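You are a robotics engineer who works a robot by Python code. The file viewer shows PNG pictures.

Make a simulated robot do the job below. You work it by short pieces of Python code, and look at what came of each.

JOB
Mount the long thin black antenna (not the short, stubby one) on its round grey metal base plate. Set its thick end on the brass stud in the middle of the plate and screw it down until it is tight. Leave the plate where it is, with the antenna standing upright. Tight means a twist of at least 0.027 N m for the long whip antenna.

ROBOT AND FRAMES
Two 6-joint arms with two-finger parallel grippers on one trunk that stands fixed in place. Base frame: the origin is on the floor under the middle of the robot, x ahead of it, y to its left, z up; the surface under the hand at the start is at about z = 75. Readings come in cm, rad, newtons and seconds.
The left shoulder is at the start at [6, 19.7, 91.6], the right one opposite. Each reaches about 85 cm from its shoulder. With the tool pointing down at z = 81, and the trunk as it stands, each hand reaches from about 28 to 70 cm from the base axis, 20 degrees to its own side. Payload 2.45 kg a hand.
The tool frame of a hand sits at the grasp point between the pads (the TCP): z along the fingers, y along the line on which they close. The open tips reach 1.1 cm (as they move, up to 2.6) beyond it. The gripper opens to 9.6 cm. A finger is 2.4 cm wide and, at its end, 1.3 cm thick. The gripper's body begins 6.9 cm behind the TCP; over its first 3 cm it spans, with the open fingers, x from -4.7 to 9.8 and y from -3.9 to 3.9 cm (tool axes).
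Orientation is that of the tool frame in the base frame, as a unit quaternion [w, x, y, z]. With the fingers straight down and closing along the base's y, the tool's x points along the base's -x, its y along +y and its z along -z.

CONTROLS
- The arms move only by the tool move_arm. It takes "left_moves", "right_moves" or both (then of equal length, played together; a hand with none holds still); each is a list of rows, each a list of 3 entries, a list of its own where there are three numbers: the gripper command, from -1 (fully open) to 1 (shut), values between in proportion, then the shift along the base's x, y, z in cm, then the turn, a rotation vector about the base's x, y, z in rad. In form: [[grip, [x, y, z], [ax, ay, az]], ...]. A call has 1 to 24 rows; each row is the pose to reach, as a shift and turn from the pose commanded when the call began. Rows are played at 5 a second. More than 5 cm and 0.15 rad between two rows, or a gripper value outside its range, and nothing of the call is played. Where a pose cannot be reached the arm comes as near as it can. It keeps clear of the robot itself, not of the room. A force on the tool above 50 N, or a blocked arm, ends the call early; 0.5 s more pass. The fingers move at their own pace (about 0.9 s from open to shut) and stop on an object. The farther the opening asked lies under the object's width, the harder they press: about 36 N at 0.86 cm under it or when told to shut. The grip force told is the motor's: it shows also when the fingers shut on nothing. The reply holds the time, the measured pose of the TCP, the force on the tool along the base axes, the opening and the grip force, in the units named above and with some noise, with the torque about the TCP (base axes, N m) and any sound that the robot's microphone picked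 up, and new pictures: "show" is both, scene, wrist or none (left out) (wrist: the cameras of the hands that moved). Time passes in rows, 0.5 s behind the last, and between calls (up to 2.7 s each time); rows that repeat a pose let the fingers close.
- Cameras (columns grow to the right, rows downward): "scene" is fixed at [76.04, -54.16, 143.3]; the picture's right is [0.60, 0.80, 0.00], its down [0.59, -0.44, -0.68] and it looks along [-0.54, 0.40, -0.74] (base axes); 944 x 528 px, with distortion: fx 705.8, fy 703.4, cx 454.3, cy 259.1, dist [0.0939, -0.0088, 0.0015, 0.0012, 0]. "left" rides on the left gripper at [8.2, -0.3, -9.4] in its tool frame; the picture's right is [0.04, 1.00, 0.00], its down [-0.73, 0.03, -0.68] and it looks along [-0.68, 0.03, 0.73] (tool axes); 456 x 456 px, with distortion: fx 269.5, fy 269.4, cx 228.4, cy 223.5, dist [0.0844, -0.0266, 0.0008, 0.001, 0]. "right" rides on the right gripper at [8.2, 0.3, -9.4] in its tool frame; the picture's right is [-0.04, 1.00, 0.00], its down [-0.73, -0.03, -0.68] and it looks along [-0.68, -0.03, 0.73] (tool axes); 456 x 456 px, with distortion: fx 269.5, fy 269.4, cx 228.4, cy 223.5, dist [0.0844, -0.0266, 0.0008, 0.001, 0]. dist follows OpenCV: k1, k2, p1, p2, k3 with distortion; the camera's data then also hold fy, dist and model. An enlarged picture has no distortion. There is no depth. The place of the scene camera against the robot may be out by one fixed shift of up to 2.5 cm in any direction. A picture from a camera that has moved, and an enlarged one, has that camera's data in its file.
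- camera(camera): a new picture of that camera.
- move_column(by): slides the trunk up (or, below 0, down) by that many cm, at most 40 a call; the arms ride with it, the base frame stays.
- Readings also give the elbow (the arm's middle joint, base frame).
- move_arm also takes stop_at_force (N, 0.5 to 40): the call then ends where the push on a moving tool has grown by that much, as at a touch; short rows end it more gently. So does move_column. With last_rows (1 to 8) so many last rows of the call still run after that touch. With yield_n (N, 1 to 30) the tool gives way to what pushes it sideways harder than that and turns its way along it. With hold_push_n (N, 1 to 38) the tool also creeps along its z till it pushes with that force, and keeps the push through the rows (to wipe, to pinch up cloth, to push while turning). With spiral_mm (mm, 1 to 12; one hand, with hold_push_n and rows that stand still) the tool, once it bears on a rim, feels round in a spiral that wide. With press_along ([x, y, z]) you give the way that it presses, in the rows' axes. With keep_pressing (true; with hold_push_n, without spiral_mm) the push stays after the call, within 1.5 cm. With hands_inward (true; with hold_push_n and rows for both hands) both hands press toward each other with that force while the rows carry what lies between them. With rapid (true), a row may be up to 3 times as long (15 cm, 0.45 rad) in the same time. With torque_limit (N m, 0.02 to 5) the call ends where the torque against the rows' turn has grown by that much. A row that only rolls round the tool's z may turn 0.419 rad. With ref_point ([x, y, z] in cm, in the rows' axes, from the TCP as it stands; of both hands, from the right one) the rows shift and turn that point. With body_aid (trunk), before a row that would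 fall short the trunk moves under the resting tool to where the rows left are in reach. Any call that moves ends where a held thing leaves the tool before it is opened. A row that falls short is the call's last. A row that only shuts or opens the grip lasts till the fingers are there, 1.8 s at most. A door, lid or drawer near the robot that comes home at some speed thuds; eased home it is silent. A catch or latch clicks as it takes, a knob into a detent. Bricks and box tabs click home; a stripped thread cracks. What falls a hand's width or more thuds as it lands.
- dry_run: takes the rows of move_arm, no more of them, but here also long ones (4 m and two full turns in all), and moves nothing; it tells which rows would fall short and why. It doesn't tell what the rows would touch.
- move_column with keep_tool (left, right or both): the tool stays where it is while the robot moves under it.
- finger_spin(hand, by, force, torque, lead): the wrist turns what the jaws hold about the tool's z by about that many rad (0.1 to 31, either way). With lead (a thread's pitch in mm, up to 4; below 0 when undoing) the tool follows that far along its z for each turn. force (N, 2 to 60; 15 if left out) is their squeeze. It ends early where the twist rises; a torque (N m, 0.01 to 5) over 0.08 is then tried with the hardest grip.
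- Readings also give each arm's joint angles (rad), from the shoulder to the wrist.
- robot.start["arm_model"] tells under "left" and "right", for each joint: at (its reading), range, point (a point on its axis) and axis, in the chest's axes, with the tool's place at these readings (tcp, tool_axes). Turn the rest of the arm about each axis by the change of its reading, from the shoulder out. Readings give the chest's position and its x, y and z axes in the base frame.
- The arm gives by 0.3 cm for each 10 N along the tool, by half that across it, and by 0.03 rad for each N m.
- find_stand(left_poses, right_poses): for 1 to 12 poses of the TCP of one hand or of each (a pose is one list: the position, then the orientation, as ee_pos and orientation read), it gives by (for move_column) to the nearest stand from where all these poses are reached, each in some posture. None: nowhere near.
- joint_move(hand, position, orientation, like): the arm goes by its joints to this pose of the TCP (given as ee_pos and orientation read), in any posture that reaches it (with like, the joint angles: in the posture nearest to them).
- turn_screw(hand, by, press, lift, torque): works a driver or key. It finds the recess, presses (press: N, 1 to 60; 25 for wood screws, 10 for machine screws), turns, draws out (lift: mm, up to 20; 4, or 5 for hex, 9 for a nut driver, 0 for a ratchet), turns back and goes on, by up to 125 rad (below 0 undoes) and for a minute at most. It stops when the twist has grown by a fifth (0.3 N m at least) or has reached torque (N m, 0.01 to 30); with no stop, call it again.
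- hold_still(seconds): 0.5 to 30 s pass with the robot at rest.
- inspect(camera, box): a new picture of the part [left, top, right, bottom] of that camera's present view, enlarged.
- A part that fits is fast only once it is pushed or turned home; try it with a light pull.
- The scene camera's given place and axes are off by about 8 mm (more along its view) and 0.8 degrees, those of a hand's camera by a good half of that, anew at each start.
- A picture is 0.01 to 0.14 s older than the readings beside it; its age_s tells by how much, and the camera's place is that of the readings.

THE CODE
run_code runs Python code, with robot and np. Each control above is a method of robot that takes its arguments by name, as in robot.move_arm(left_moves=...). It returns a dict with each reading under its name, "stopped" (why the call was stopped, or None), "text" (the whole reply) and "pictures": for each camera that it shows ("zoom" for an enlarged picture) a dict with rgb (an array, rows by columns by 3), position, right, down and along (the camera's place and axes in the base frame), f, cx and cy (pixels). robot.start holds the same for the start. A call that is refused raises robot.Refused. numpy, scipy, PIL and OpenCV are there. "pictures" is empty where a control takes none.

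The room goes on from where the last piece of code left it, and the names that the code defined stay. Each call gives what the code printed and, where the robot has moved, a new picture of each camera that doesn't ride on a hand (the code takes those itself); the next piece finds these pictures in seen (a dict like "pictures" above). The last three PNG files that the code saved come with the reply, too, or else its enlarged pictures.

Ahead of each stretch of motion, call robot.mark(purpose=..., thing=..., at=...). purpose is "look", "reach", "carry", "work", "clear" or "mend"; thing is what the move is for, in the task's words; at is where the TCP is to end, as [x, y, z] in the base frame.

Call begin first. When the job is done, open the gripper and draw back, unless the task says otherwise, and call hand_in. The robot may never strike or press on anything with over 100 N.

Request:
begin()

```text
The code runs in /workdir/runs/start0.
time_s: 0.0
left_ee_pos: [50.66, -1.09, 97.56]
left_orientation: [0.0, 0.0, 1.0, 0.0]
left_wrist_force: [0.6, -0.6, -0.2]
left_ft_torque: [0.0, 0.0, 0.01]
left_grip_width: 9.59
left_grip_force: 0.1
left_joint angles: [-0.581, 0.726, 0.0, 1.079, -0.29, 1.538, 0.62]
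left_elbow: [26.69, 15.0, 117.37]
right_ee_pos: [29.53, -42.14, 96.34]
right_orientation: [0.0, 0.0, 1.0, 0.0]
right_wrist_force: [0.2, -0.1, 0.9]
right_ft_torque: [0.03, 0.02, -0.01]
right_grip_width: 9.6
right_grip_force: 0.1
right_joint angles: [0.464, -0.18, 0.0, 1.894, -0.326, 1.281, -0.393]
right_elbow: [3.68, -29.97, 123.52]
trunk travel left (down, up): [-39.1, 19.9]
chest position: [0.08, 0.01, 91.5]
chest axes: [[1.0, 0.0, -0.0005], [0.0, 1.0, 0.0], [0.0005, 0.0, 1.0]]
at 0 s; pictures: scene
```

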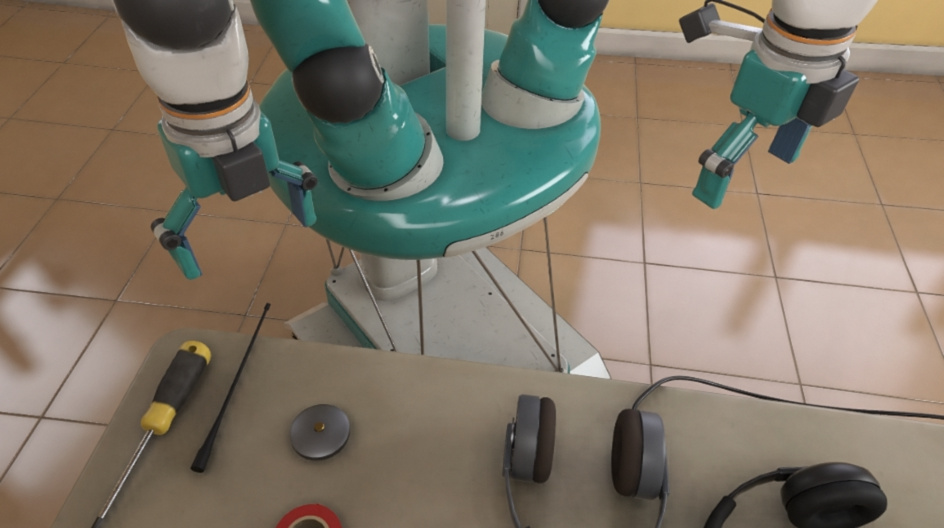

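```python
from PIL import Image
import cv2, json
print(robot.start.keys())
print(robot.start['arm_model'])
def save(p,name):
    Image.fromarray(p['rgb']).save(name)
S0=robot.start['pictures']['scene']
print({k:v for k,v in S0.items() if k!='rgb'})
r=robot.camera(camera='left'); L0=r['pictures']['left']; save(L0,'L0.png')
r=robot.camera(camera='right'); R0=r['pictures']['right']; save(R0,'R0.png')
print({k:v for k,v in L0.items() if k!='rgb'})
print({k:v for k,v in R0.items() if k!='rgb'})
r=robot.inspect(camera='scene',box=[140,280,400,500]); Z0=r['pictures']['zoom']; save(Z0,'Z0.png')
print({k:v for k,v in Z0.items() if k!='rgb'}, Z0['rgb'].shape)
```

```text
dict_keys(['stopped', 'text', 'time_s', 'left_ee_pos', 'left_orientation', 'left_wrist_force', 'left_ft_torque', 'left_grip_width', 'left_grip_force', 'left_joint angles', 'left_elbow', 'right_ee_pos', 'right_orientation', 'right_wrist_force', 'right_ft_torque', 'right_grip_width', 'right_grip_force', 'right_joint angles', 'right_elbow', 'trunk travel left (down, up)', 'chest position', 'chest axes', 'pictures', 'arm_model'])
{'left': {'at': [-0.58137, 0.72623, 0.0, 1.07774, -0.29042, 1.53676, 0.62029], 'range': [[-2.25147, 2.25147], [-1.46608, 2.05949], [0.0, 0.0], [0.03491, 2.56563], [-2.86234, 2.86234], [-2.00713, 2.00713], [-3.00197, 3.00197]], 'point': [[5.96, 14.3, -14.7], [5.96, 19.72, 0.15], [11.53, 18.86, 8.46], [26.74, 14.66, 26.15], [34.85, 10.12, 29.24], [50.62, -1.15, 28.59], [50.62, -1.16, 21.59]], 'axis': [[-0.0004, 0.3429, 0.9394], [0.5493, 0.785, -0.2863], [0.0, 0.0, 0.0], [0.5493, 0.785, -0.2863], [-0.8131, 0.5812, 0.0335], [0.5815, 0.8136, -0.0001], [-0.0004, 0.0004, 1.0]], 'slides': [False, False, False, False, False, False, False], 'tcp': [50.63, -1.16, 6.43], 'tool_axes': [[-1.0, 0.0002, -0.0004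], [0.0002, 1.0, -0.0004], [0.0004, -0.0004, -1.0]]}, 'right': {'at': [0.46391, -0.17959, 0.0, 1.89368, -0.32568, 1.28055, -0.39305], 'range': [[-2.25147, 2.25147], [-1.46608, 2.05949], [0.0, 0.0], [0.03491, 2.56563], [-2.86234, 2.86234], [-2.00713, 2.00713], [-3.00197, 3.00197]], 'point': [[5.96, -14.29, -14.7], [5.96, -19.72, 0.15], [4.35, -22.35, 9.71], [3.72, -30.18, 32.07], [12.25, -34.95, 32.69], [29.42, -42.07, 27.15], [29.42, -42.07, 20.15]], 'axis': [[0.0004, 0.3429, -0.9394], [0.4473, 0.8401, 0.3068], [0.0, 0.0, 0.0], [0.4473, 0.8401, 0.3068], [0.8853, -0.367, -0.2857], [0.3831, 0.9237, 0.0002], [0.0006, 0.0, -1.0]], 'slides': [False, False, False, False, False, False, False], 'tcp': [29.43, -42.07, 4.99], 'tool_axes': [[-1.0, 0.0, -0.0006], [0.0, 1.0, 0.0], [0.0006, 0.0, -1.0]]}}
{'position': array([ 76.04, -54.16, 143.3 ]), 'right': array([0.5957, 0.8032, 0.    ]), 'down': array([ 0.5926, -0.4395, -0.675 ]), 'along': array([-0.5422,  0.4021, -0.7378]), 'f': 705.8, 'cx': 454.3, 'cy': 259.1, 'fy': 703.4, 'dist': array([ 0.0939, -0.0088,  0.0015,  0.0012,  0.    ]), 'model': 'radial', 'age_s': 0.02}
{'position': array([ 42.48,  -1.52, 106.99]), 'right': array([-4.070e-02,  9.992e-01, -8.000e-04]), 'down': array([0.7344, 0.0304, 0.6782]), 'along': array([ 0.6776,  0.027 , -0.7349]), 'f': 269.5, 'cx': 228.4, 'cy': 223.5, 'fy': 269.4, 'dist': array([ 0.0844, -0.0266,  0.0008,  0.001 ,  0.    ]), 'model': 'radial', 'age_s': 0.042}
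{'position': array([ 21.44, -41.66, 105.78]), 'right': array([3.920e-02, 9.992e-01, 1.000e-04]), 'down': array([ 0.7348, -0.0289,  0.6777]), 'along': array([ 0.6772, -0.0264, -0.7353]), 'f': 269.5, 'cx': 228.4, 'cy': 223.5, 'fy': 269.4, 'dist': array([ 0.0844, -0.0266,  0.0008,  0.001 ,  0.    ]), 'model': 'radial', 'age_s': 0.024}
{'position': array([ 76.04, -54.16, 143.3 ]), 'right': array([0.5957, 0.8032, 0.    ]), 'down': array([ 0.5926, -0.4395, -0.675 ]), 'along': array([-0.5422,  0.4021, -0.7378]), 'f': 1691.1, 'cx': 906.8, 'cy': -49.1, 'age_s': 0.02} (523, 944, 3)
at 0 s; pictures: L0.png, R0.png, Z0.png
```

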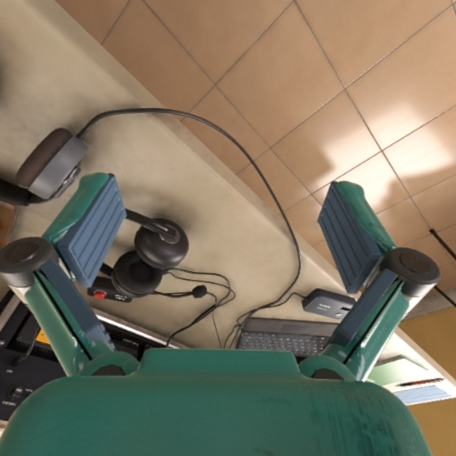

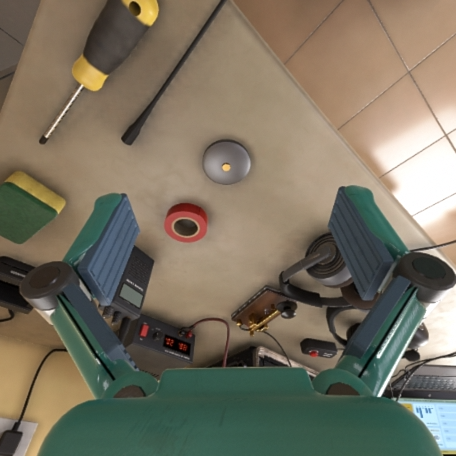

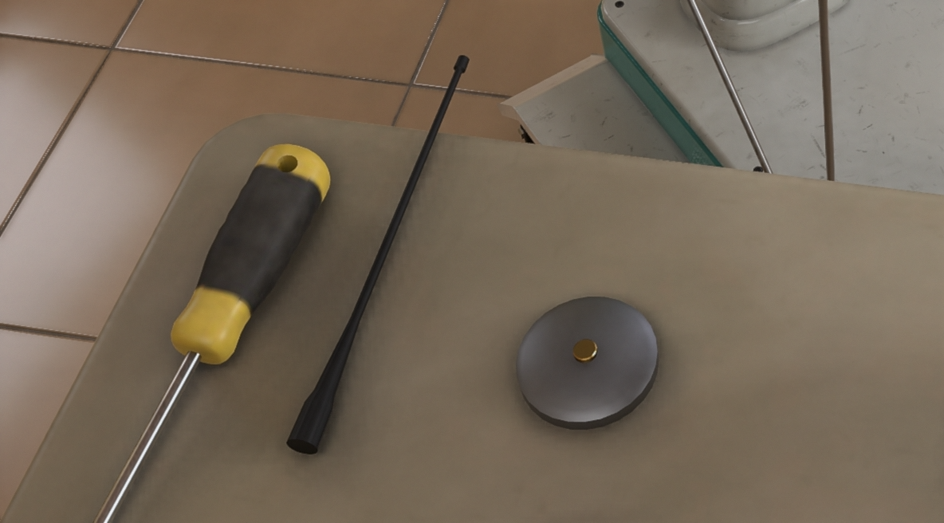

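```python
def zoom(cam,box,name):
    r=robot.inspect(camera=cam,box=box); Z=r['pictures']['zoom']; save(Z,name)
    print(name,{k:v for k,v in Z.items() if k!='rgb'}, Z['rgb'].shape)
    return Z
Z1=zoom('scene',[275,395,365,465],'Z1.png')
Z2=zoom('right',[190,125,266,201],'Z2.png')
Z3=zoom('right',[90,0,250,160],'Z3.png')
```

```text
Z1.png {'position': array([ 76.04, -54.16, 143.3 ]), 'right': array([0.5957, 0.8032, 0.    ]), 'down': array([ 0.5926, -0.4395, -0.675 ]), 'along': array([-0.5422,  0.4021, -0.7378]), 'f': 5313.1, 'cx': 1474.1, 'cy': -1016.1, 'age_s': 0.02} (523, 944, 3)
Z2.png {'position': array([ 21.44, -41.66, 105.78]), 'right': array([3.920e-02, 9.992e-01, 1.000e-04]), 'down': array([ 0.7348, -0.0289,  0.6777]), 'along': array([ 0.6772, -0.0264, -0.7353]), 'f': 1620.6, 'cx': 230.3, 'cy': 588.8, 'age_s': 0.024} (456, 456, 3)
Z3.png {'position': array([ 21.44, -41.66, 105.78]), 'right': array([3.920e-02, 9.992e-01, 1.000e-04]), 'down': array([ 0.7348, -0.0289,  0.6777]), 'along': array([ 0.6772, -0.0264, -0.7353]), 'f': 783.0, 'cx': 393.6, 'cy': 630.2, 'age_s': 0.024} (456, 456, 3)
at 0 s; pictures: Z1.png, Z2.png, Z3.png
```

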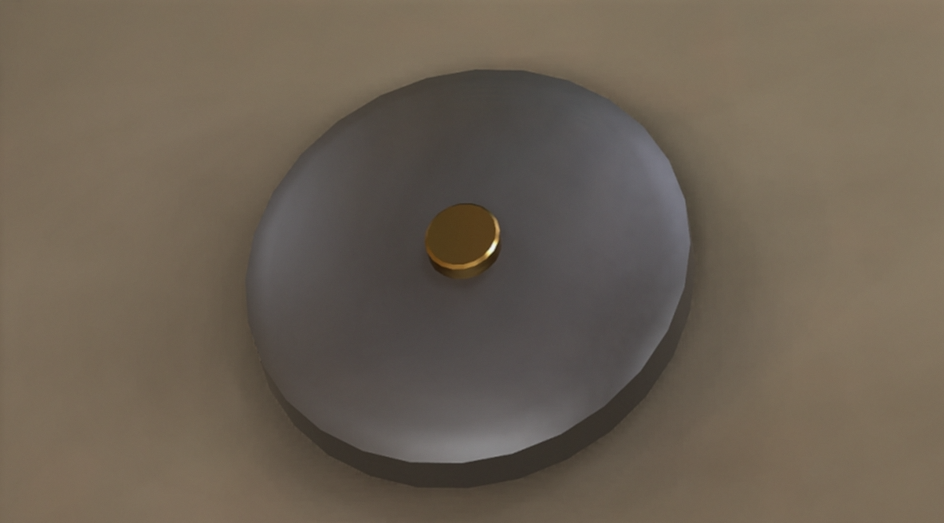

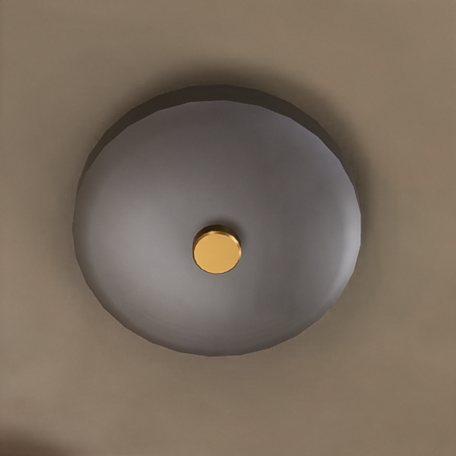

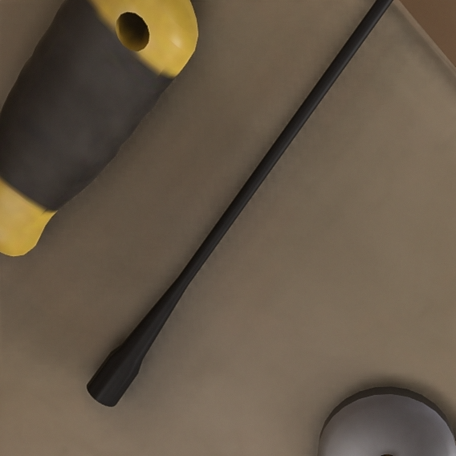

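```python
def ray(P,u,v):
    if 'dist' in P and P.get('dist') is not None:
        K=np.array([[P['f'],0,P['cx']],[0,P.get('fy',P['f']),P['cy']],[0,0,1]])
        x,y=cv2.undistortPoints(np.array([[[u,v]]],float),K,np.array(P['dist'],float))[0,0]
    else:
        x=(u-P['cx'])/P['f']; y=(v-P['cy'])/P['f']
    d=np.array(P['along'])+x*np.array(P['right'])+y*np.array(P['down'])
    return np.array(P['position'],float), d/np.linalg.norm(d)
def atz(P,u,v,z):
    o,d=ray(P,u,v); return o+d*(z-o[2])/d[2]
def tri(*rays):
    A=np.zeros((3,3));b=np.zeros(3)
    for o,d in rays:
        M=np.eye(3)-np.outer(d,d);A+=M;b+=M@o
    p=np.linalg.solve(A,b)
    return p,[float(np.linalg.norm(np.cross(p-o,d))) for o,d in rays]
def proj(P,p):
    q=np.array(p,float)-P['position']
    c=np.array([q@P['right'],q@P['down'],q@P['along']])
    if P.get('dist') is not None:
        K=np.array([[P['f'],0,P['cx']],[0,P.get('fy',P['f']),P['cy']],[0,0,1]])
        return cv2.projectPoints(c[None],np.zeros(3),np.zeros(3),K,np.array(P['dist'],float))[0][0,0]
    return np.array([P['cx']+P['f']*c[0]/c[2],P['cy']+P['f']*c[1]/c[2]])
np.set_printoptions(precision=3,suppress=True)
print('stud',tri(ray(Z1,462.5,234),ray(Z2,217,254)))
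print('thick end',tri(ray(Z0,302,445),ray(Z3,101,395)))
print('screwdriver hole',tri(ray(Z0,288,163),ray(Z3,133,32)))
for z in (75,75.5,76,77):
    print(z,'stud',atz(Z1,462.5,234,z),atz(Z2,217,254,z),'end',atz(Z0,302,445,z),atz(Z3,101,395,z),'tip',atz(Z0,463,57,z))
Z4=zoom('right',[0,150,300,450],'Z4.png')
Z5=zoom('right',[200,200,456,456],'Z5.png')
Z6=zoom('scene',[160,410,260,480],'Z6.png')
```

```text
stud (array([ 38.263, -43.026,  77.583]), [0.45214158366223445, 0.4521415836622469])
thick end (array([ 34.941, -54.473,  76.74 ]), [0.7107920220487286, 0.7107920220487037])
screwdriver hole (array([ 23.351, -49.394,  79.664]), [0.7307093337271985, 0.7307093337271932])
75 stud [ 36.719 -43.056  75.   ] [ 39.904 -42.667  75.   ] end [ 33.52  -55.151  75.   ] [ 35.924 -54.482  75.   ] tip [ 18.14  -39.825  75.   ]
75.5 stud [ 37.007 -43.138  75.5  ] [ 39.604 -42.65   75.5  ] end [ 33.831 -55.144  75.5  ] [ 35.689 -54.273  75.5  ] tip [ 18.564 -39.93   75.5  ]
76 stud [ 37.295 -43.219  76.   ] [ 39.304 -42.634  76.   ] end [ 34.142 -55.136  76.   ] [ 35.454 -54.065  76.   ] tip [ 18.988 -40.035  76.   ]
77 stud [ 37.871 -43.382  77.   ] [ 38.704 -42.601  77.   ] end [ 34.765 -55.122  77.   ] [ 34.983 -53.649  77.   ] tip [ 19.836 -40.245  77.   ]
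Z4.png {'position': array([ 21.44, -41.66, 105.78]), 'right': array([0.039, 0.999, 0.   ]), 'down': array([ 0.735, -0.029,  0.678]), 'along': array([ 0.677, -0.026, -0.735]), 'f': 424.4, 'cx': 344.4, 'cy': 115.0, 'age_s': 0.024} (456, 456, 3)
Z5.png {'position': array([ 21.44, -41.66, 105.78]), 'right': array([0.039, 0.999, 0.   ]), 'down': array([ 0.735, -0.029,  0.678]), 'along': array([ 0.677, -0.026, -0.735]), 'f': 499.7, 'cx': 52.5, 'cy': 43.8, 'age_s': 0.024} (456, 456, 3)
Z6.png {'position': array([ 76.04, -54.16, 143.3 ]), 'right': array([0.596, 0.803, 0.   ]), 'down': array([ 0.593, -0.44 , -0.675]), 'along': array([-0.542,  0.402, -0.738]), 'f': 5300.7, 'cx': 2275.5, 'cy': -1114.1, 'age_s': 0.02} (523, 944, 3)
at 0 s; pictures: Z4.png, Z5.png, Z6.png
```

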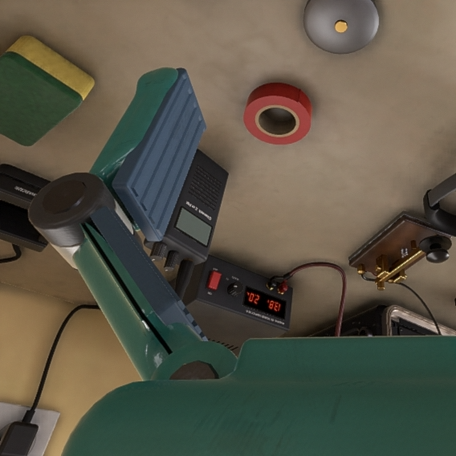

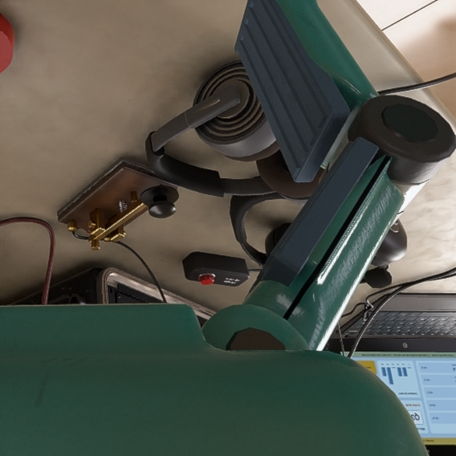

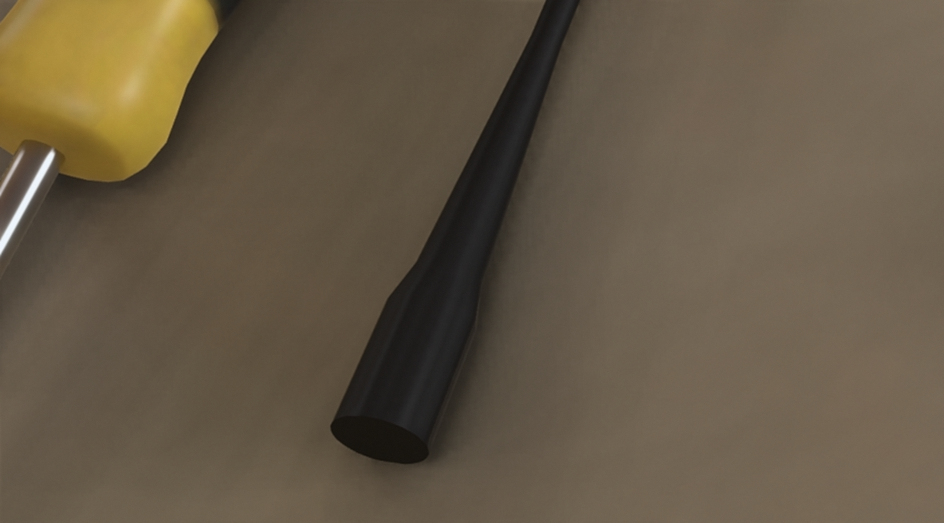

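```python
from scipy.spatial.transform import Rotation as Rot
def quat(R):
    q=Rot.from_matrix(R).as_quat(); return [float(q[3]),float(q[0]),float(q[1]),float(q[2])]
def mat(q):
    return Rot.from_quat([q[1],q[2],q[3],q[0]]).as_matrix()
d=np.array([15.0,-14.9,0]);d/=np.linalg.norm(d)
tip=np.array([19.9,-39.0,76.3])
def Rgrip(tilt,up):
    z=d*np.cos(tilt)+np.array([0,0,-1])*np.sin(tilt)
    x=(np.array([0,0,1])*np.cos(tilt)+d*np.sin(tilt))*(1 if up else -1)
    return np.c_[x,np.cross(z,x),z]
for up in (True,False):
    for tilt in (0,10,20,30,45,60,90):
        R=Rgrip(np.radians(tilt),up)
        p=tip+d*1.0
        try:
            r=robot.find_stand(right_poses=[list(map(float,p))+quat(R)])
            print(up,tilt,r['text'])
        except robot.Refused as e: print(up,tilt,'ref',e)
Z7=zoom('scene',[220,285,320,355],'Z7.png')
Z8=zoom('scene',[120,120,360,300],'Z8.png')
Z9=zoom('right',[170,0,300,130],'Z9.png')
```

```text
True 0 by: None
True 10 by: None
True 20 by: None
True 30 by: None
True 45 by: -30.0
True 60 by: -20.0
True 90 by: 0.0
False 0 by: None
False 10 by: None
False 20 by: None
False 30 by: None
False 45 by: -30.0
False 60 by: -20.0
False 90 by: 0.0
Z7.png {'position': array([ 76.04, -54.16, 143.3 ]), 'right': array([0.596, 0.803, 0.   ]), 'down': array([ 0.593, -0.44 , -0.675]), 'along': array([-0.542,  0.402, -0.738]), 'f': 5269.9, 'cx': 1837.8, 'cy': -191.7, 'age_s': 0.02} (523, 944, 3)
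Z8.png {'position': array([ 76.04, -54.16, 143.3 ]), 'right': array([0.596, 0.803, 0.   ]), 'down': array([ 0.593, -0.44 , -0.675]), 'along': array([-0.542,  0.402, -0.738]), 'f': 2050.7, 'cx': 1085.2, 'cy': 403.9, 'age_s': 0.02} (523, 944, 3)
Z9.png {'position': array([ 21.44, -41.66, 105.78]), 'right': array([0.039, 0.999, 0.   ]), 'down': array([ 0.735, -0.029,  0.678]), 'along': array([ 0.677, -0.026, -0.735]), 'f': 957.6, 'cx': 205.2, 'cy': 773.4, 'age_s': 0.024} (456, 456, 3)
at 0 s; pictures: scene, Z7.png, Z8.png, Z9.png
```

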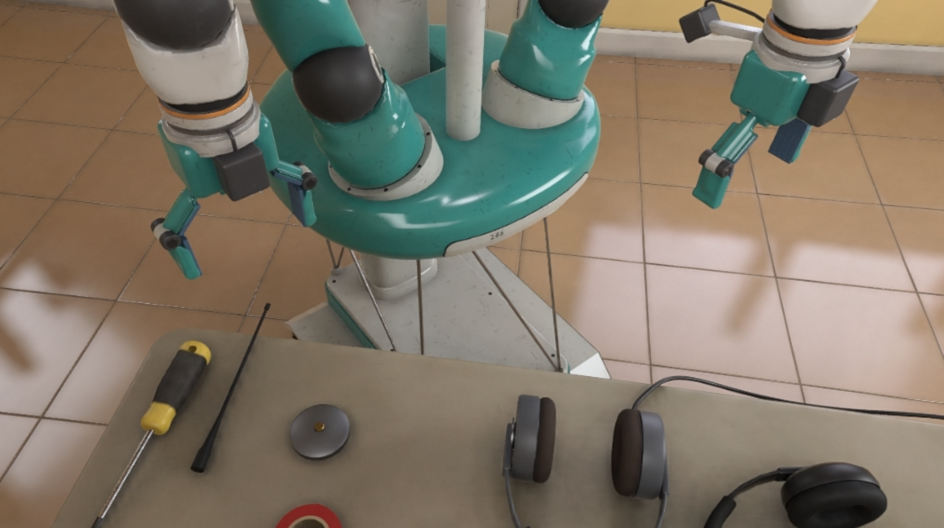

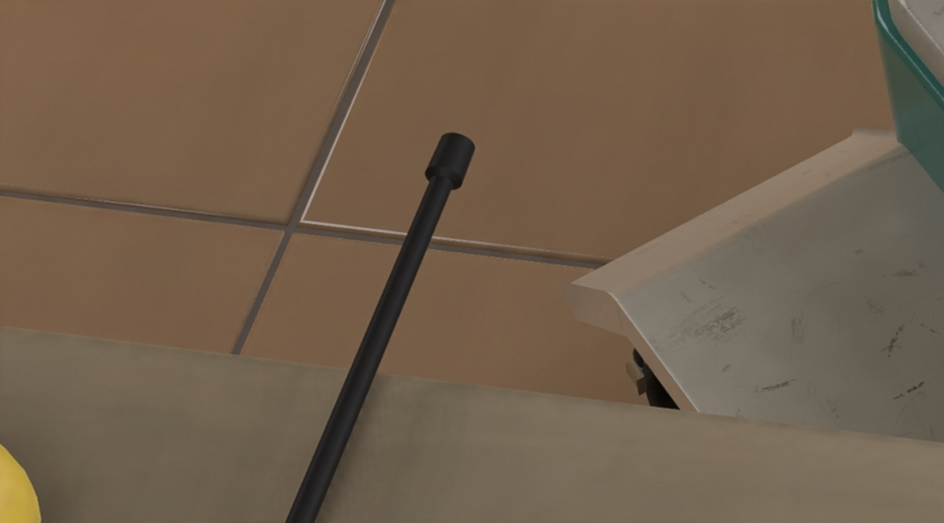

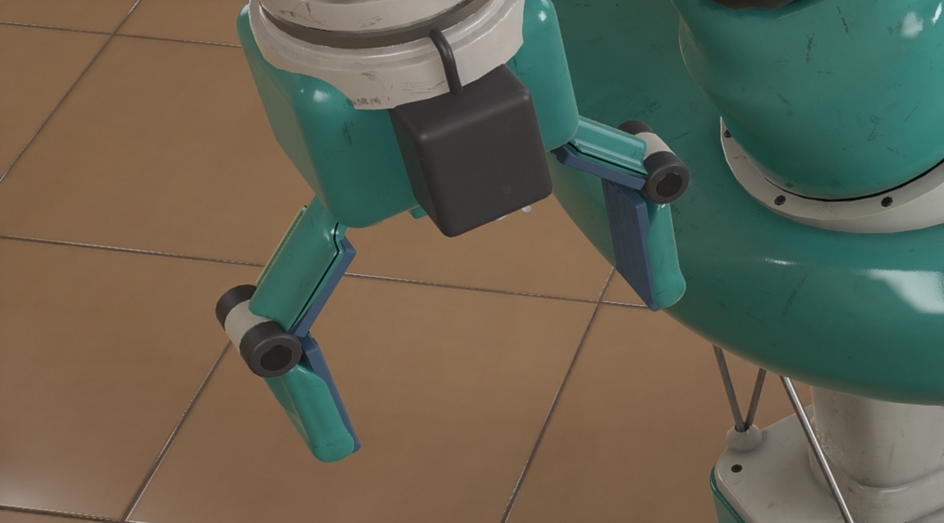

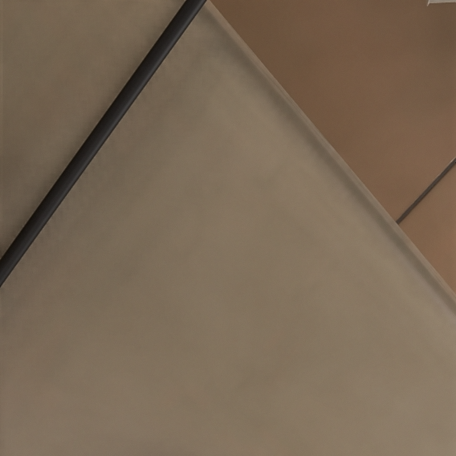

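```python
from scipy.optimize import least_squares
AM=robot.start['arm_model']
def fk(q,hand='right',chest=np.array([0.08,0.01,91.5]),allp=False):
    m=AM[hand];R=np.eye(3);t=np.zeros(3);pts=[]
    for i in range(7):
        a=np.array(m['axis'][i]);p=np.array(m['point'][i])
        pts.append(R@p+t+chest)
        if np.linalg.norm(a)<0.5: continue
        Ri=Rot.from_rotvec(a/np.linalg.norm(a)*(q[i]-m['at'][i])).as_matrix()
        t=t+R@(p-Ri@p);R=R@Ri
    P=R@np.array(m['tcp'])+t+chest;Rt=R@np.array(m['tool_axes']).T
    return (P,Rt,pts) if allp else (P,Rt)
def ik(P,R,q0,hand='right',dz=0):
    m=AM[hand];idx=[0,1,3,4,5,6];rg=np.array(m['range'])[idx]
    ch=np.array([0.08,0.01,91.5+dz])
    def full(x):
        q=np.zeros(7);q[idx]=x;return q
    def f(x):
        p,r=fk(full(x),hand,ch);return np.r_[p-P,20*Rot.from_matrix(r@R.T).as_rotvec()]
    s=least_squares(f,np.clip(np.array(q0)[idx],rg[:,0]+1e-3,rg[:,1]-1e-3),bounds=(rg[:,0],rg[:,1]))
    return full(s.x),float(np.linalg.norm(s.fun))
q0=np.array(robot.start['right_joint angles'])
print(fk(q0))
for z in (75.7,76.2):
    print([atz(Z3,101,395,z),atz(Z3,186,277,z-0.1),atz(Z9,197,0,z-0.45)])
end=np.array([35.5,-54.1,75.9]);stud=np.array([38.6,-42.6,77.2])
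lean=np.radians(22)
Rp=Rgrip(np.pi/2-lean,True)
Pp=end-1.8*d-Rp[:,2]*2.0
qp,e=ik(Pp,Rp,q0);print('pick',qp,e)
def Rside(head,pitch):
    h=np.array([np.cos(head),np.sin(head),0])
    z=h*np.cos(pitch)-np.array([0,0,1])*np.sin(pitch);x=h*np.sin(pitch)+np.array([0,0,1])*np.cos(pitch)
    return np.c_[x,np.cross(z,x),z]
for dz in (0,-10,-20):
    q=qp
    print('dz',dz)
    for hd in range(110,-80,-15):
        R=Rside(np.radians(hd),lean);P=stud+[0,0,1.8]-R[:,2]*2
        q,e=ik(P,R,q,dz=dz);print(hd,q,round(e,2),fk(q,chest=np.array([0,0,91.5+dz]),allp=True)[2][3])
for hd in range(110,-80,-15):
    R=Rside(np.radians(hd),lean);P=stud+[0,0,1.8]-R[:,2]*2
    print(hd,robot.find_stand(right_poses=[list(map(float,P))+quat(R)])['text'])
print('top',robot.find_stand(right_poses=[[38.6,-42.6,98,0,0,1,0],[38.6,-42.6,104,0,0,1,0]])['text'],robot.find_stand(left_poses=[[38.6,-42.6,98,0,0,1,0]])['text'])
```

```text
(array([ 29.486, -42.06 ,  96.493]), array([[-1.,  0.,  0.],
       [ 0.,  1., -0.],
       [-0., -0., -1.]]))
[array([ 35.595, -54.19 ,  75.7  ]), array([ 31.162, -49.728,  75.6  ]), array([ 23.425, -41.936,  75.25 ])]
[array([ 35.36 , -53.982,  76.2  ]), array([ 31.001, -49.594,  76.1  ]), array([ 23.393, -41.932,  75.75 ])]
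pick [ 0.809  0.15   0.     2.185 -0.912  0.254 -2.39 ] 1.3866934496682354e-11
dz 0
110 [ 0.817  0.91   0.     0.984 -2.857 -2.007 -2.633] 1.53 [ 25.534 -45.394 101.187]
95 [ 0.902  0.865  0.     1.072 -2.707 -1.927 -2.544] 0.0 [ 23.172 -46.722 102.037]
80 [ 0.988  0.741  0.     1.319 -2.569 -1.718 -2.526] 0.0 [ 19.84  -47.143 105.382]
65 [ 1.066  0.625  0.     1.564 -2.416 -1.516 -2.551] 0.0 [ 16.813 -46.791 108.462]
50 [ 1.134  0.519  0.     1.807 -2.23  -1.332 -2.62 ] 0.0 [ 14.285 -45.838 111.191]
35 [ 1.183  0.427  0.     2.044 -1.991 -1.177 -2.744] 0.0 [ 12.407 -44.525 113.477]
20 [ 1.204  0.354  0.     2.273 -1.676 -1.073 -2.929] 0.0 [ 11.309 -43.161 115.213]
5 [ 1.175  0.28   0.     2.433 -1.383 -1.005 -3.002] 1.53 [ 10.822 -41.385 116.953]
-10 [ 1.106  0.196  0.     2.549 -1.095 -0.935 -3.002] 3.77 [ 10.417 -39.128 118.793]
-25 [ 1.008  0.176  0.     2.566 -0.82  -0.863 -3.002] 6.34 [ 10.933 -38.232 119.325]
-40 [ 0.875  0.156  0.     2.566 -0.475 -0.77  -3.002] 9.06 [ 11.519 -37.136 119.918]
-55 [ 0.185  0.809  0.     2.566  0.947 -1.78  -3.002] 5.71 [ 32.178 -31.373 109.264]
-70 [ 0.12   0.734  0.     2.566  1.118 -1.674 -3.002] 3.36 [ 30.837 -30.245 111.744]
dz -10
110 [ 0.782  0.664  0.     1.127 -2.795 -2.007 -2.552] 3.75 [ 22.576 -43.506  98.72 ]
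95 [ 0.866  0.662  0.     1.126 -2.646 -2.007 -2.434] 0.94 [ 21.108 -44.747  98.306]
80 [ 0.949  0.565  0.     1.302 -2.524 -1.857 -2.386] 0.0 [ 18.137 -44.745 100.59 ]
65 [ 1.029  0.431  0.     1.549 -2.396 -1.65  -2.387] 0.0 [ 14.827 -43.499 103.769]
50 [ 1.097  0.302  0.     1.792 -2.245 -1.453 -2.417] 0.0 [ 12.029 -41.463 106.624]
35 [ 1.145  0.177  0.     2.029 -2.055 -1.269 -2.478] 0.0 [  9.817 -38.834 109.092]
20 [ 1.161  0.059  0.     2.257 -1.807 -1.1   -2.577] 0.0 [  8.145 -35.863 111.11 ]
5 [ 1.119 -0.046  0.     2.467 -1.463 -0.949 -2.731] 0.0 [  6.815 -32.93  112.603]
-10 [ 0.998 -0.123  0.     2.566 -1.108 -0.783 -2.833] 1.58 [  5.632 -30.805 113.436]
-25 [ 0.773 -0.196  0.     2.566 -0.607 -0.498 -3.002] 4.21 [  3.767 -29.218 113.873]
-40 [ 0.733 -0.232  0.     2.566 -0.4   -0.422 -3.002] 7.07 [  2.784 -28.493 113.996]
-55 [ 0.72  -0.225  0.     2.566 -0.21  -0.425 -3.002] 10.47 [  2.939 -28.7   113.954]
-70 [ 0.677 -0.135  0.     2.566  0.058 -0.553 -3.002] 13.89 [  5.178 -30.675 113.473]
dz -20
110 [ 0.747  0.456  0.     1.185 -2.699 -2.007 -2.431] 7.0 [ 19.105 -40.938  94.239]
95 [ 0.832  0.45   0.     1.184 -2.556 -2.007 -2.298] 3.88 [ 17.907 -41.846  94.032]
80 [ 0.908  0.438  0.     1.19  -2.444 -2.007 -2.193] 0.39 [ 16.669 -42.486  94.018]
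65 [ 0.987  0.296  0.     1.426 -2.35  -1.808 -2.175] 0.0 [ 13.205 -40.66   96.994]
50 [ 1.054  0.143  0.     1.674 -2.24  -1.595 -2.175] 0.0 [ 10.028 -37.664  99.842]
35 [ 1.1   -0.01   0.     1.91  -2.106 -1.384 -2.182] 0.0 [  7.403 -33.903 102.147]
20 [ 1.108 -0.162  0.     2.129 -1.943 -1.162 -2.194] 0.0 [  5.099 -29.654 103.804]
5 [ 1.046 -0.309  0.     2.324 -1.731 -0.899 -2.219] 0.0 [  2.529 -25.482 104.64 ]
-10 [ 0.861 -0.433  0.     2.482 -1.363 -0.548 -2.359] 0.0 [ -1.124 -22.923 104.405]
-25 [ 0.628 -0.487  0.     2.56  -0.498 -0.296 -3.002] 1.18 [ -4.193 -23.508 103.523]
-40 [ 0.647 -0.504  0.     2.566 -0.374 -0.284 -3.002] 5.42 [ -4.487 -22.952 103.489]
-55 [ 0.669 -0.505  0.     2.566 -0.249 -0.286 -3.002] 9.65 [ -4.327 -22.718 103.564]
-70 [ 0.689 -0.487  0.     2.566 -0.111 -0.311 -3.002] 13.84 [ -3.732 -22.937 103.729]
110 by: None
95 by: 0.0
80 by: 0.0
65 by: 0.0
50 by: 0.0
35 by: 0.0
20 by: 0.0
5 by: 0.0
-10 by: 10.0
-25 by: -30.0
-40 by: -30.0
-55 by: -20.0
-70 by: 0.0
top by: 10.0 by: None
at 0 s; pictures: scene
```

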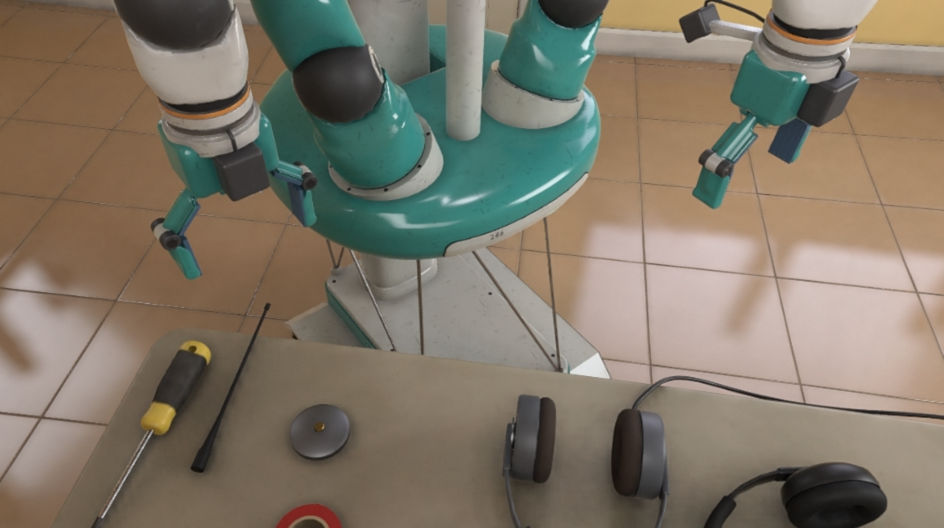

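```python
ZF1=zoom('right',[40,180,180,320],'ZF1.png')
ZF2=zoom('right',[300,175,440,315],'ZF2.png')
ZF3=zoom('scene',[660,0,900,220],'ZF3.png')
```

```text
ZF1.png {'position': array([ 21.44, -41.66, 105.78]), 'right': array([0.039, 0.999, 0.   ]), 'down': array([ 0.735, -0.029,  0.678]), 'along': array([ 0.677, -0.026, -0.735]), 'f': 886.3, 'cx': 606.9, 'cy': 142.5, 'age_s': 0.024} (456, 456, 3)
ZF2.png {'position': array([ 21.44, -41.66, 105.78]), 'right': array([0.039, 0.999, 0.   ]), 'down': array([ 0.735, -0.029,  0.678]), 'along': array([ 0.677, -0.026, -0.735]), 'f': 888.8, 'cx': -223.1, 'cy': 158.8, 'age_s': 0.024} (456, 456, 3)
ZF3.png {'position': array([ 76.04, -54.16, 143.3 ]), 'right': array([0.596, 0.803, 0.   ]), 'down': array([ 0.593, -0.44 , -0.675]), 'along': array([-0.542,  0.402, -0.738]), 'f': 1700.6, 'cx': -217.9, 'cy': 615.2, 'age_s': 0.02} (523, 944, 3)
at 0 s; pictures: ZF1.png, ZF2.png, ZF3.png
```

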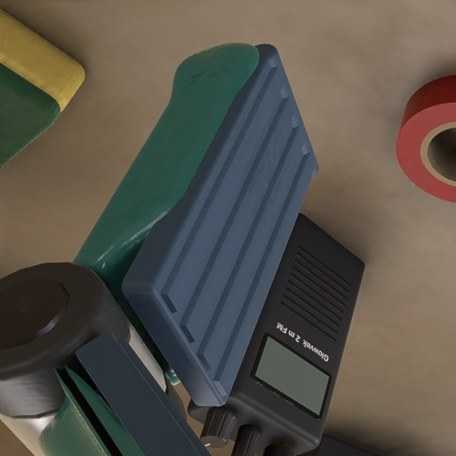

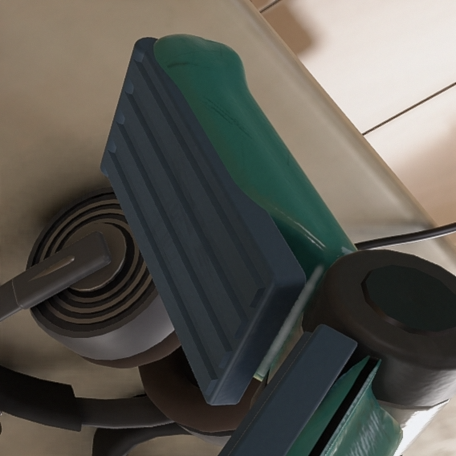

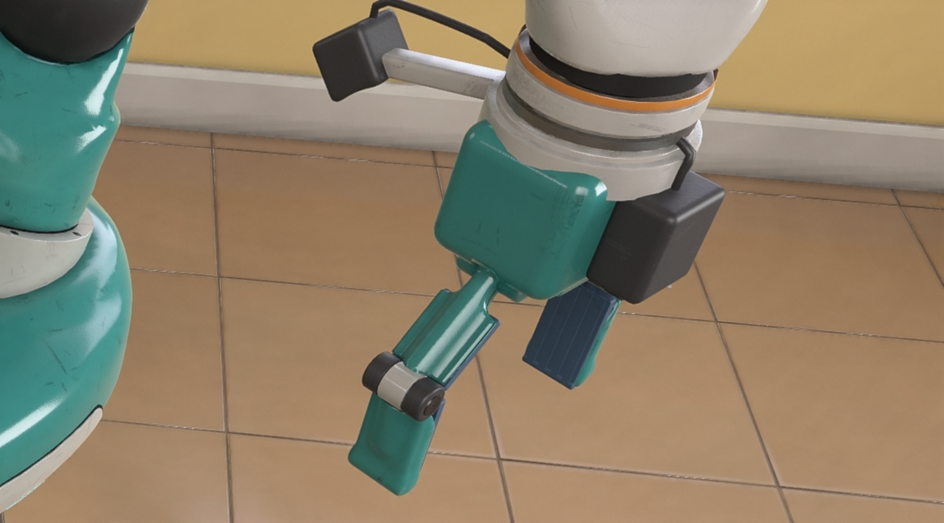

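```python
def planept(P,u,v,n,p0):
    o,dd=ray(P,u,v);n=np.array(n,float);return o+dd*((np.array(p0)-o)@n)/(dd@n)
T0=np.array(robot.start['right_ee_pos']);TL0=np.array(robot.start['left_ee_pos'])
Tc=R0['position']-np.array([-8.2,0.3,9.4])
for Z,uv,s in ((ZF1,(274,47),-1),(ZF1,(319,170),-1),(ZF1,(152,290),-1),(ZF1,(229,404),-1),(ZF2,(137,39),1),(ZF2,(101,169),1),(ZF2,(279,283),1),(ZF2,(209,403),1)):
    print(planept(Z,*uv,[0,1,0],Tc+[0,4.8*s,0])-Tc)
for Z,uv,T in ((Z8,(653,309),T0),(Z8,(617,267),T0),(Z8,(360,449),T0),(ZF3,(572,389),TL0),(ZF3,(523,360),TL0)):
    print(atz(Z,*uv,T[2]-1.1)-T)
ZA=zoom('scene',[60,440,180,528],'ZA.png')
ZB=zoom('right',[20,50,130,160],'ZB.png')
ZC=zoom('right',[105,95,165,155],'ZC.png')
r=robot.camera(camera='right');print(r['text'])
```

```text
[-0.737 -4.8   -0.943]
[ 1.761 -4.8   -0.953]
[-0.894 -4.8    3.564]
[ 1.506 -4.8    3.477]
[-1.208  4.8   -0.329]
[ 1.129  4.8   -0.296]
[-1.442  4.8    4.002]
[0.753 4.8   3.927]
[-0.775  5.2   -1.1  ]
[-3.286  5.19  -1.1  ]
[-0.732 -5.098 -1.1  ]
[ 0.491  7.187 -1.1  ]
[-1.966  7.125 -1.1  ]
ZA.png {'position': array([ 76.04, -54.16, 143.3 ]), 'right': array([0.596, 0.803, 0.   ]), 'down': array([ 0.593, -0.44 , -0.675]), 'along': array([-0.542,  0.402, -0.738]), 'f': 4235.6, 'cx': 2422.5, 'cy': -1053.5, 'age_s': 0.02} (523, 944, 3)
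ZB.png {'position': array([ 21.44, -41.66, 105.78]), 'right': array([0.039, 0.999, 0.   ]), 'down': array([ 0.735, -0.029,  0.678]), 'along': array([ 0.677, -0.026, -0.735]), 'f': 1152.3, 'cx': 860.4, 'cy': 717.8, 'age_s': 0.024} (456, 456, 3)
ZC.png {'position': array([ 21.44, -41.66, 105.78]), 'right': array([0.039, 0.999, 0.   ]), 'down': array([ 0.735, -0.029,  0.678]), 'along': array([ 0.677, -0.026, -0.735]), 'f': 2087.0, 'cx': 938.2, 'cy': 976.9, 'age_s': 0.024} (456, 456, 3)
taken
at 0 s; pictures: ZA.png, ZB.png, ZC.png
```

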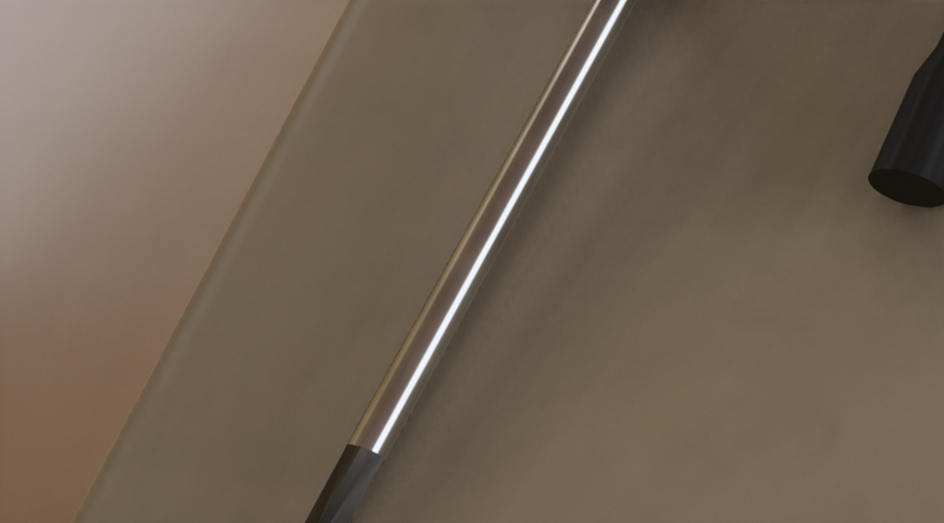

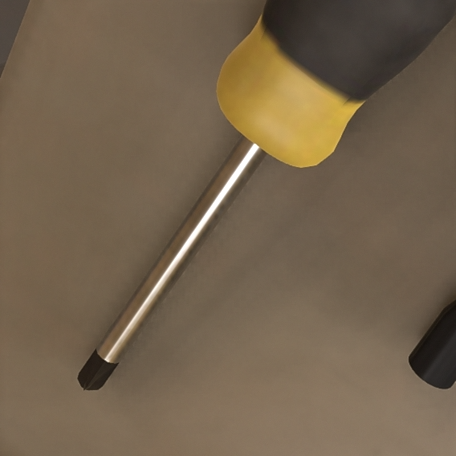

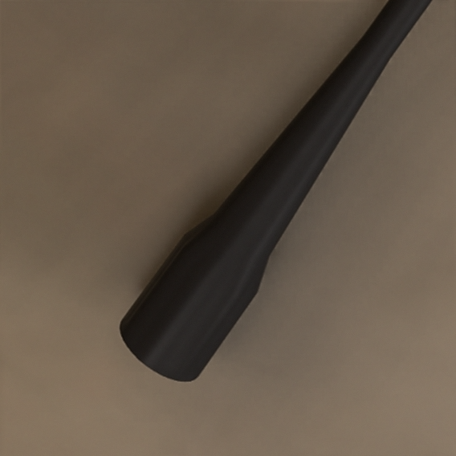

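```python
def orth(R):
    u,s,vt=np.linalg.svd(R);return u@vt
def camR(P): return orth(np.c_[P['right'],P['down'],P['along']])
Rdown=np.diag([-1.,1,-1])
RcT=Rdown.T@camR(R0); pcT=np.array([8.2,0.3,-9.4])
def toolpose(P):
    R=camR(P)@RcT.T; return np.array(P['position'])-R@pcT,R
def norm_uv(P,u,v):
    o,dd=ray(P,u,v);c=camR(P).T@dd;return c[:2]/c[2]
# views: name -> (tcp pos, R)
views={'v0':(np.mean([T0,toolpose(R0)[0],fk(q0)[0]-[0,0,0.1]],axis=0),Rdown)}
obs_h=[('v0','stud',Z2,217,254),('v0','hole',Z3,133,32),('v0','sdtip',ZB,107,356),('v0','collar',ZB,252,145),('v0','end',ZC,158.5,351)]
obs_s=[('stud',Z1,462.5,234),('hole',Z0,288,163),('sdtip',ZA,365,450),('collar',Z6,41,151),('end',Z6,380,439.5)]
obs_pad=[(ZF1,274,47,1,-1,0),(ZF1,319,170,-1,-1,0),(ZF1,152,290,1,-1,1),(ZF1,229,404,-1,-1,1),(ZF2,137,39,1,1,0),(ZF2,101,169,-1,1,0),(ZF2,279,283,1,1,1),(ZF2,209,403,-1,1,1)]
obs_fix=[(Z8,653,309,views['v0'][0]+[1.2,4.8,-1.1]),(Z8,617,267,views['v0'][0]+[-1.2,4.8,-1.1]),(Z8,360,449,views['v0'][0]+[1.2,-4.8,-1.1]),(ZF3,572,389,TL0+[1.2,4.8,-1.1]),(ZF3,523,360,TL0+[-1.2,4.8,-1.1])]
CAL={}
def bundle(verbose=True):
    names=sorted({o[1] for o in obs_h}|{o[0] for o in obs_s}); vn=list(views)
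    def unpack(x):
        Rs=Rot.from_rotvec(x[3:6]).as_matrix()@camR(S0);ps=S0['position']+x[0:3]
        Rh=Rot.from_rotvec(x[9:12]).as_matrix()@RcT;ph=pcT+x[6:9]
        k=16;V={}
        for n in vn:
            V[n]=(views[n][0]+x[k:k+3],Rot.from_rotvec(x[k+3:k+6]).as_matrix()@views[n][1]);k+=6
        pts={n:x[k+3*i:k+3*i+3] for i,n in enumerate(names)}
        return ps,Rs,ph,Rh,V,pts
    def f(x):
        ps,Rs,ph,Rh,V,pts=unpack(x);r=[]
        def e(c,P,u,v,s): return (c[:2]/c[2]-norm_uv(P,u,v))*abs(c[2])/s
        for vw,n,P,u,v in obs_h: r+=list(e(Rh.T@(V[vw][1].T@(pts[n]-V[vw][0])-ph),P,u,v,0.04))
        for n,P,u,v in obs_s: r+=list(e(Rs.T@(pts[n]-ps),P,u,v,0.05))
        for P,u,v,sx,sy,b in obs_pad: r+=list(e(Rh.T@(np.array([sx*(1.2+x[12]),sy*(4.8+x[13]),1.1+x[14]-b*(4.35+x[15])])-ph),P,u,v,0.05))
        for P,u,v,p in obs_fix: r+=list(e(Rs.T@(p-ps),P,u,v,0.12))
        r+=list(x[0:3]/1.5)+list(x[3:6]/0.012)+list(x[6:9]/0.35)+list(x[9:12]/0.007)+[x[12]/0.05,x[13]/0.05,x[14]/0.1,x[15]/0.5]
        k=16
        for n in vn: r+=list(x[k:k+3]/0.05)+list(x[k+3:k+6]/0.0015);k+=6
        return np.array(r)
    x0=np.zeros(16+6*len(vn))
    for n in names:
        o=[a for a in obs_h if a[1]==n][0]; x0=np.r_[x0,atz(o[2],o[3],o[4],0 if n.startswith('fl') else 76.5)]
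    s=least_squares(f,x0,x_scale='jac');ps,Rs,ph,Rh,V,pts=unpack(s.x)
    CAL.update(ps=ps,Rs=Rs,ph=ph,Rh=Rh,V=V,pts=pts)
    sd=np.sqrt(np.diag(np.linalg.inv(s.jac.T@s.jac)))
    if verbose:
        print('cost',s.cost,'x',s.x[:16]);print('res',s.fun[:2*(len(obs_h)+len(obs_s)+len(obs_pad)+len(obs_fix))].round(1))
        for i,n in enumerate(names): print(n,pts[n],sd[16+6*len(vn)+3*i:][:3])
bundle()
def sray(P,u,v):
    c=np.r_[norm_uv(P,u,v),1];dd=CAL['Rs']@c;return CAL['ps'],dd/np.linalg.norm(dd)
def hray(P,u,v,pose=None):
    T,R=pose if pose is not None else toolpose(P)
    c=np.r_[norm_uv(P,u,v),1];dd=R@CAL['Rh']@c;return T+R@CAL['ph'],dd/np.linalg.norm(dd)
def rz(r,z): return r[0]+r[1]*(z-r[0][2])/r[1][2]
ze=CAL['pts']['end'][2]
print('tip',rz(sray(Z7,458,142),ze-0.5),'rod',rz(hray(Z9,197,0,CAL['V']['v0']),ze-0.5),'shoulder',rz(hray(ZC,221,262,CAL['V']['v0']),ze-0.05))
print('floor',rz(hray(R0,409,73),0),rz(sray(S0,644,262),0),rz(sray(S0,520,251),0),rz(sray(S0,649,365),0))
```

```text
cost 16.339110872578527 x [-0.743  0.426 -2.585  0.005 -0.002 -0.001  0.071 -0.159  0.437 -0.
  0.008  0.001 -0.026  0.012 -0.027 -0.108]
res [-0.1 -0.  -0.7 -0.1 -0.5 -0.   1.3  0.1 -0.3 -0.   0.1 -0.   0.9 -0.
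  0.7  0.1 -1.8 -0.2  0.3 -0.  -0.5 -0.2 -0.9 -0.7  1.2 -0.4  0.5  1.4
  1.3 -0.   1.5 -1.  -1.8 -0.5 -1.1  1.4 -0.4  0.5 -0.5  0.3  0.4 -0.4
  0.1  0.3 -0.1 -0.2]
collar [ 28.857 -56.38   76.473] [0.125 0.159 0.245]
end [ 34.999 -54.317  75.559] [0.124 0.136 0.239]
hole [ 23.284 -49.286  78.063] [0.131 0.122 0.275]
sdtip [ 34.157 -62.913  75.617] [0.132 0.194 0.243]
stud [ 38.378 -42.9    76.304] [0.121 0.085 0.224]
tip [ 19.92  -39.558  75.059] rod [ 23.006 -42.205  75.059] shoulder [ 33.685 -53.003  75.509]
floor [50.257 18.326  0.   ] [ 3.129 64.198  0.   ] [-19.619  40.129   0.   ] [26.68  40.574  0.   ]
at 0 s; pictures: none, as the robot has not moved
```

```python
CMD={'p':views['v0'][0].copy(),'R':Rdown.copy(),'g':-1.0}
def gval(w): return float(np.clip(1-2*w/9.6,-1,1))
def prof(n,a=0.25):
    t=np.arange(1,n+1)/n;v=1/(1-a)
    return np.where(t<a,v*t*t/(2*a),np.where(t>1-a,1-v*(1-t)**2/(2*a),v*(t-a/2)))
def rows_from(poses):
    return [[float(g),[float(a) for a in p-CMD['p']],[float(a) for a in Rot.from_matrix(R@CMD['R'].T).as_rotvec()]] for g,p,R in poses]
def line(p,R,g=None,vp=3.0,vr=0.12,n=None):
    g=CMD['g'] if g is None else g
    rv=Rot.from_matrix(R@CMD['R'].T).as_rotvec();dp=np.array(p)-CMD['p']
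    if n is None: n=max(2,int(np.ceil(max(np.linalg.norm(dp)/vp,np.linalg.norm(rv)/vr)/0.75)))
    return [(CMD['g']+(g-CMD['g'])*s,CMD['p']+dp*s,Rot.from_rotvec(rv*s).as_matrix()@CMD['R']) for s in prof(n)]
def brief(r):
    print('stopped',r['stopped'],'| t',r['time_s'],'pos',r['right_ee_pos'],'F',r['right_wrist_force'],'M',r['right_ft_torque'],'w',r['right_grip_width'],'gf',r['right_grip_force'],'q',r['right_joint angles'],'chest',r['chest position'])
    print('   err pos',np.array(r['right_ee_pos'])-CMD['p'],'rot',Rot.from_matrix(mat(r['right_orientation'])@CMD['R'].T).as_rotvec())
def play(poses,**kw):
    global last
    last=robot.move_arm(right_moves=rows_from(poses),**kw)
    CMD.update(g=poses[-1][0],p=np.array(poses[-1][1]),R=poses[-1][2]);brief(last)
    if last['stopped']:
        print(last['text']);CMD.update(p=np.array(last['right_ee_pos']),R=mat(last['right_orientation']))
    return last
end=CAL['pts']['end'].copy();stud=CAL['pts']['stud'].copy()
d=np.array([0.706,-0.708,0]);d/=np.linalg.norm(d)
lean=np.radians(22);Rp=Rgrip(np.pi/2-lean,False)
corner=end-4.65*d;corner[2]=75.1
Pp=corner-Rp@np.array([1.2,0,2.6])
print(Pp,ik(Pp,Rp,q0))
q=ik(Pp,Rp,q0)[0]
for hd in range(95,-30,-15):
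    R=Rside(np.radians(hd),lean);P=stud+[0,0,3.5]-R@np.array([0.4,0,2.3])
    q,e=ik(P,R,q if hd<95 else [0.9,0.8,0,1.1,0.4,1.9,0.6]);print(hd,q,round(e,2))
pre=Pp+np.array([0,0,4.5])
ps=line(pre,Rp,gval(3.6))
print(robot.dry_run(right_moves=rows_from(ps))['text'])
robot.mark(purpose='reach',thing='long thin black antenna',at=[float(a) for a in Pp])
r=play(ps,show='wrist');R1=r['pictures']['right'];save(R1,'R1.png');r1=r
print(toolpose(R1)[0],CMD['p'])
```

```text
[ 31.814 -51.123  77.96 ] (array([ 0.827,  0.099,  0.   ,  2.263, -0.989,  0.229,  0.823]), 1.3626618586492515e-10)
95 [0.91  0.869 0.    1.036 0.434 1.959 0.604] 0.0
80 [0.997 0.741 0.    1.292 0.569 1.745 0.623] 0.0
65 [1.078 0.621 0.    1.544 0.718 1.542 0.6  ] 0.0
50 [1.148 0.511 0.    1.791 0.899 1.355 0.534] 0.0
35 [1.2   0.414 0.    2.033 1.131 1.197 0.416] 0.0
20 [1.224 0.337 0.    2.267 1.436 1.086 0.238] 0.0
5 [1.2   0.288 0.    2.485 1.828 1.056 0.008] 0.0
-10 [ 1.132  0.288  0.     2.566  2.128  1.068 -0.08 ] 2.24
-25 [ 0.99   0.27   0.     2.566  2.457  0.988 -0.083] 5.67
every row is in reach
stopped None | t 3.2 pos [31.8, -51.16, 82.55] F [0.6, 0.1, -0.8] M [0.01, 0.03, 0.02] w 3.75 gf 0.0 q [0.796, -0.019, 0.0, 2.218, -0.625, 0.356, 0.464] chest [0.07, 0.02, 91.5]
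   err pos [-0.014 -0.037  0.09 ] rot [ 0.001 -0.002  0.001]
[ 31.738 -51.105  82.377] [ 31.814 -51.123  82.46 ]
at 3 s; pictures: scene, R1.png
```

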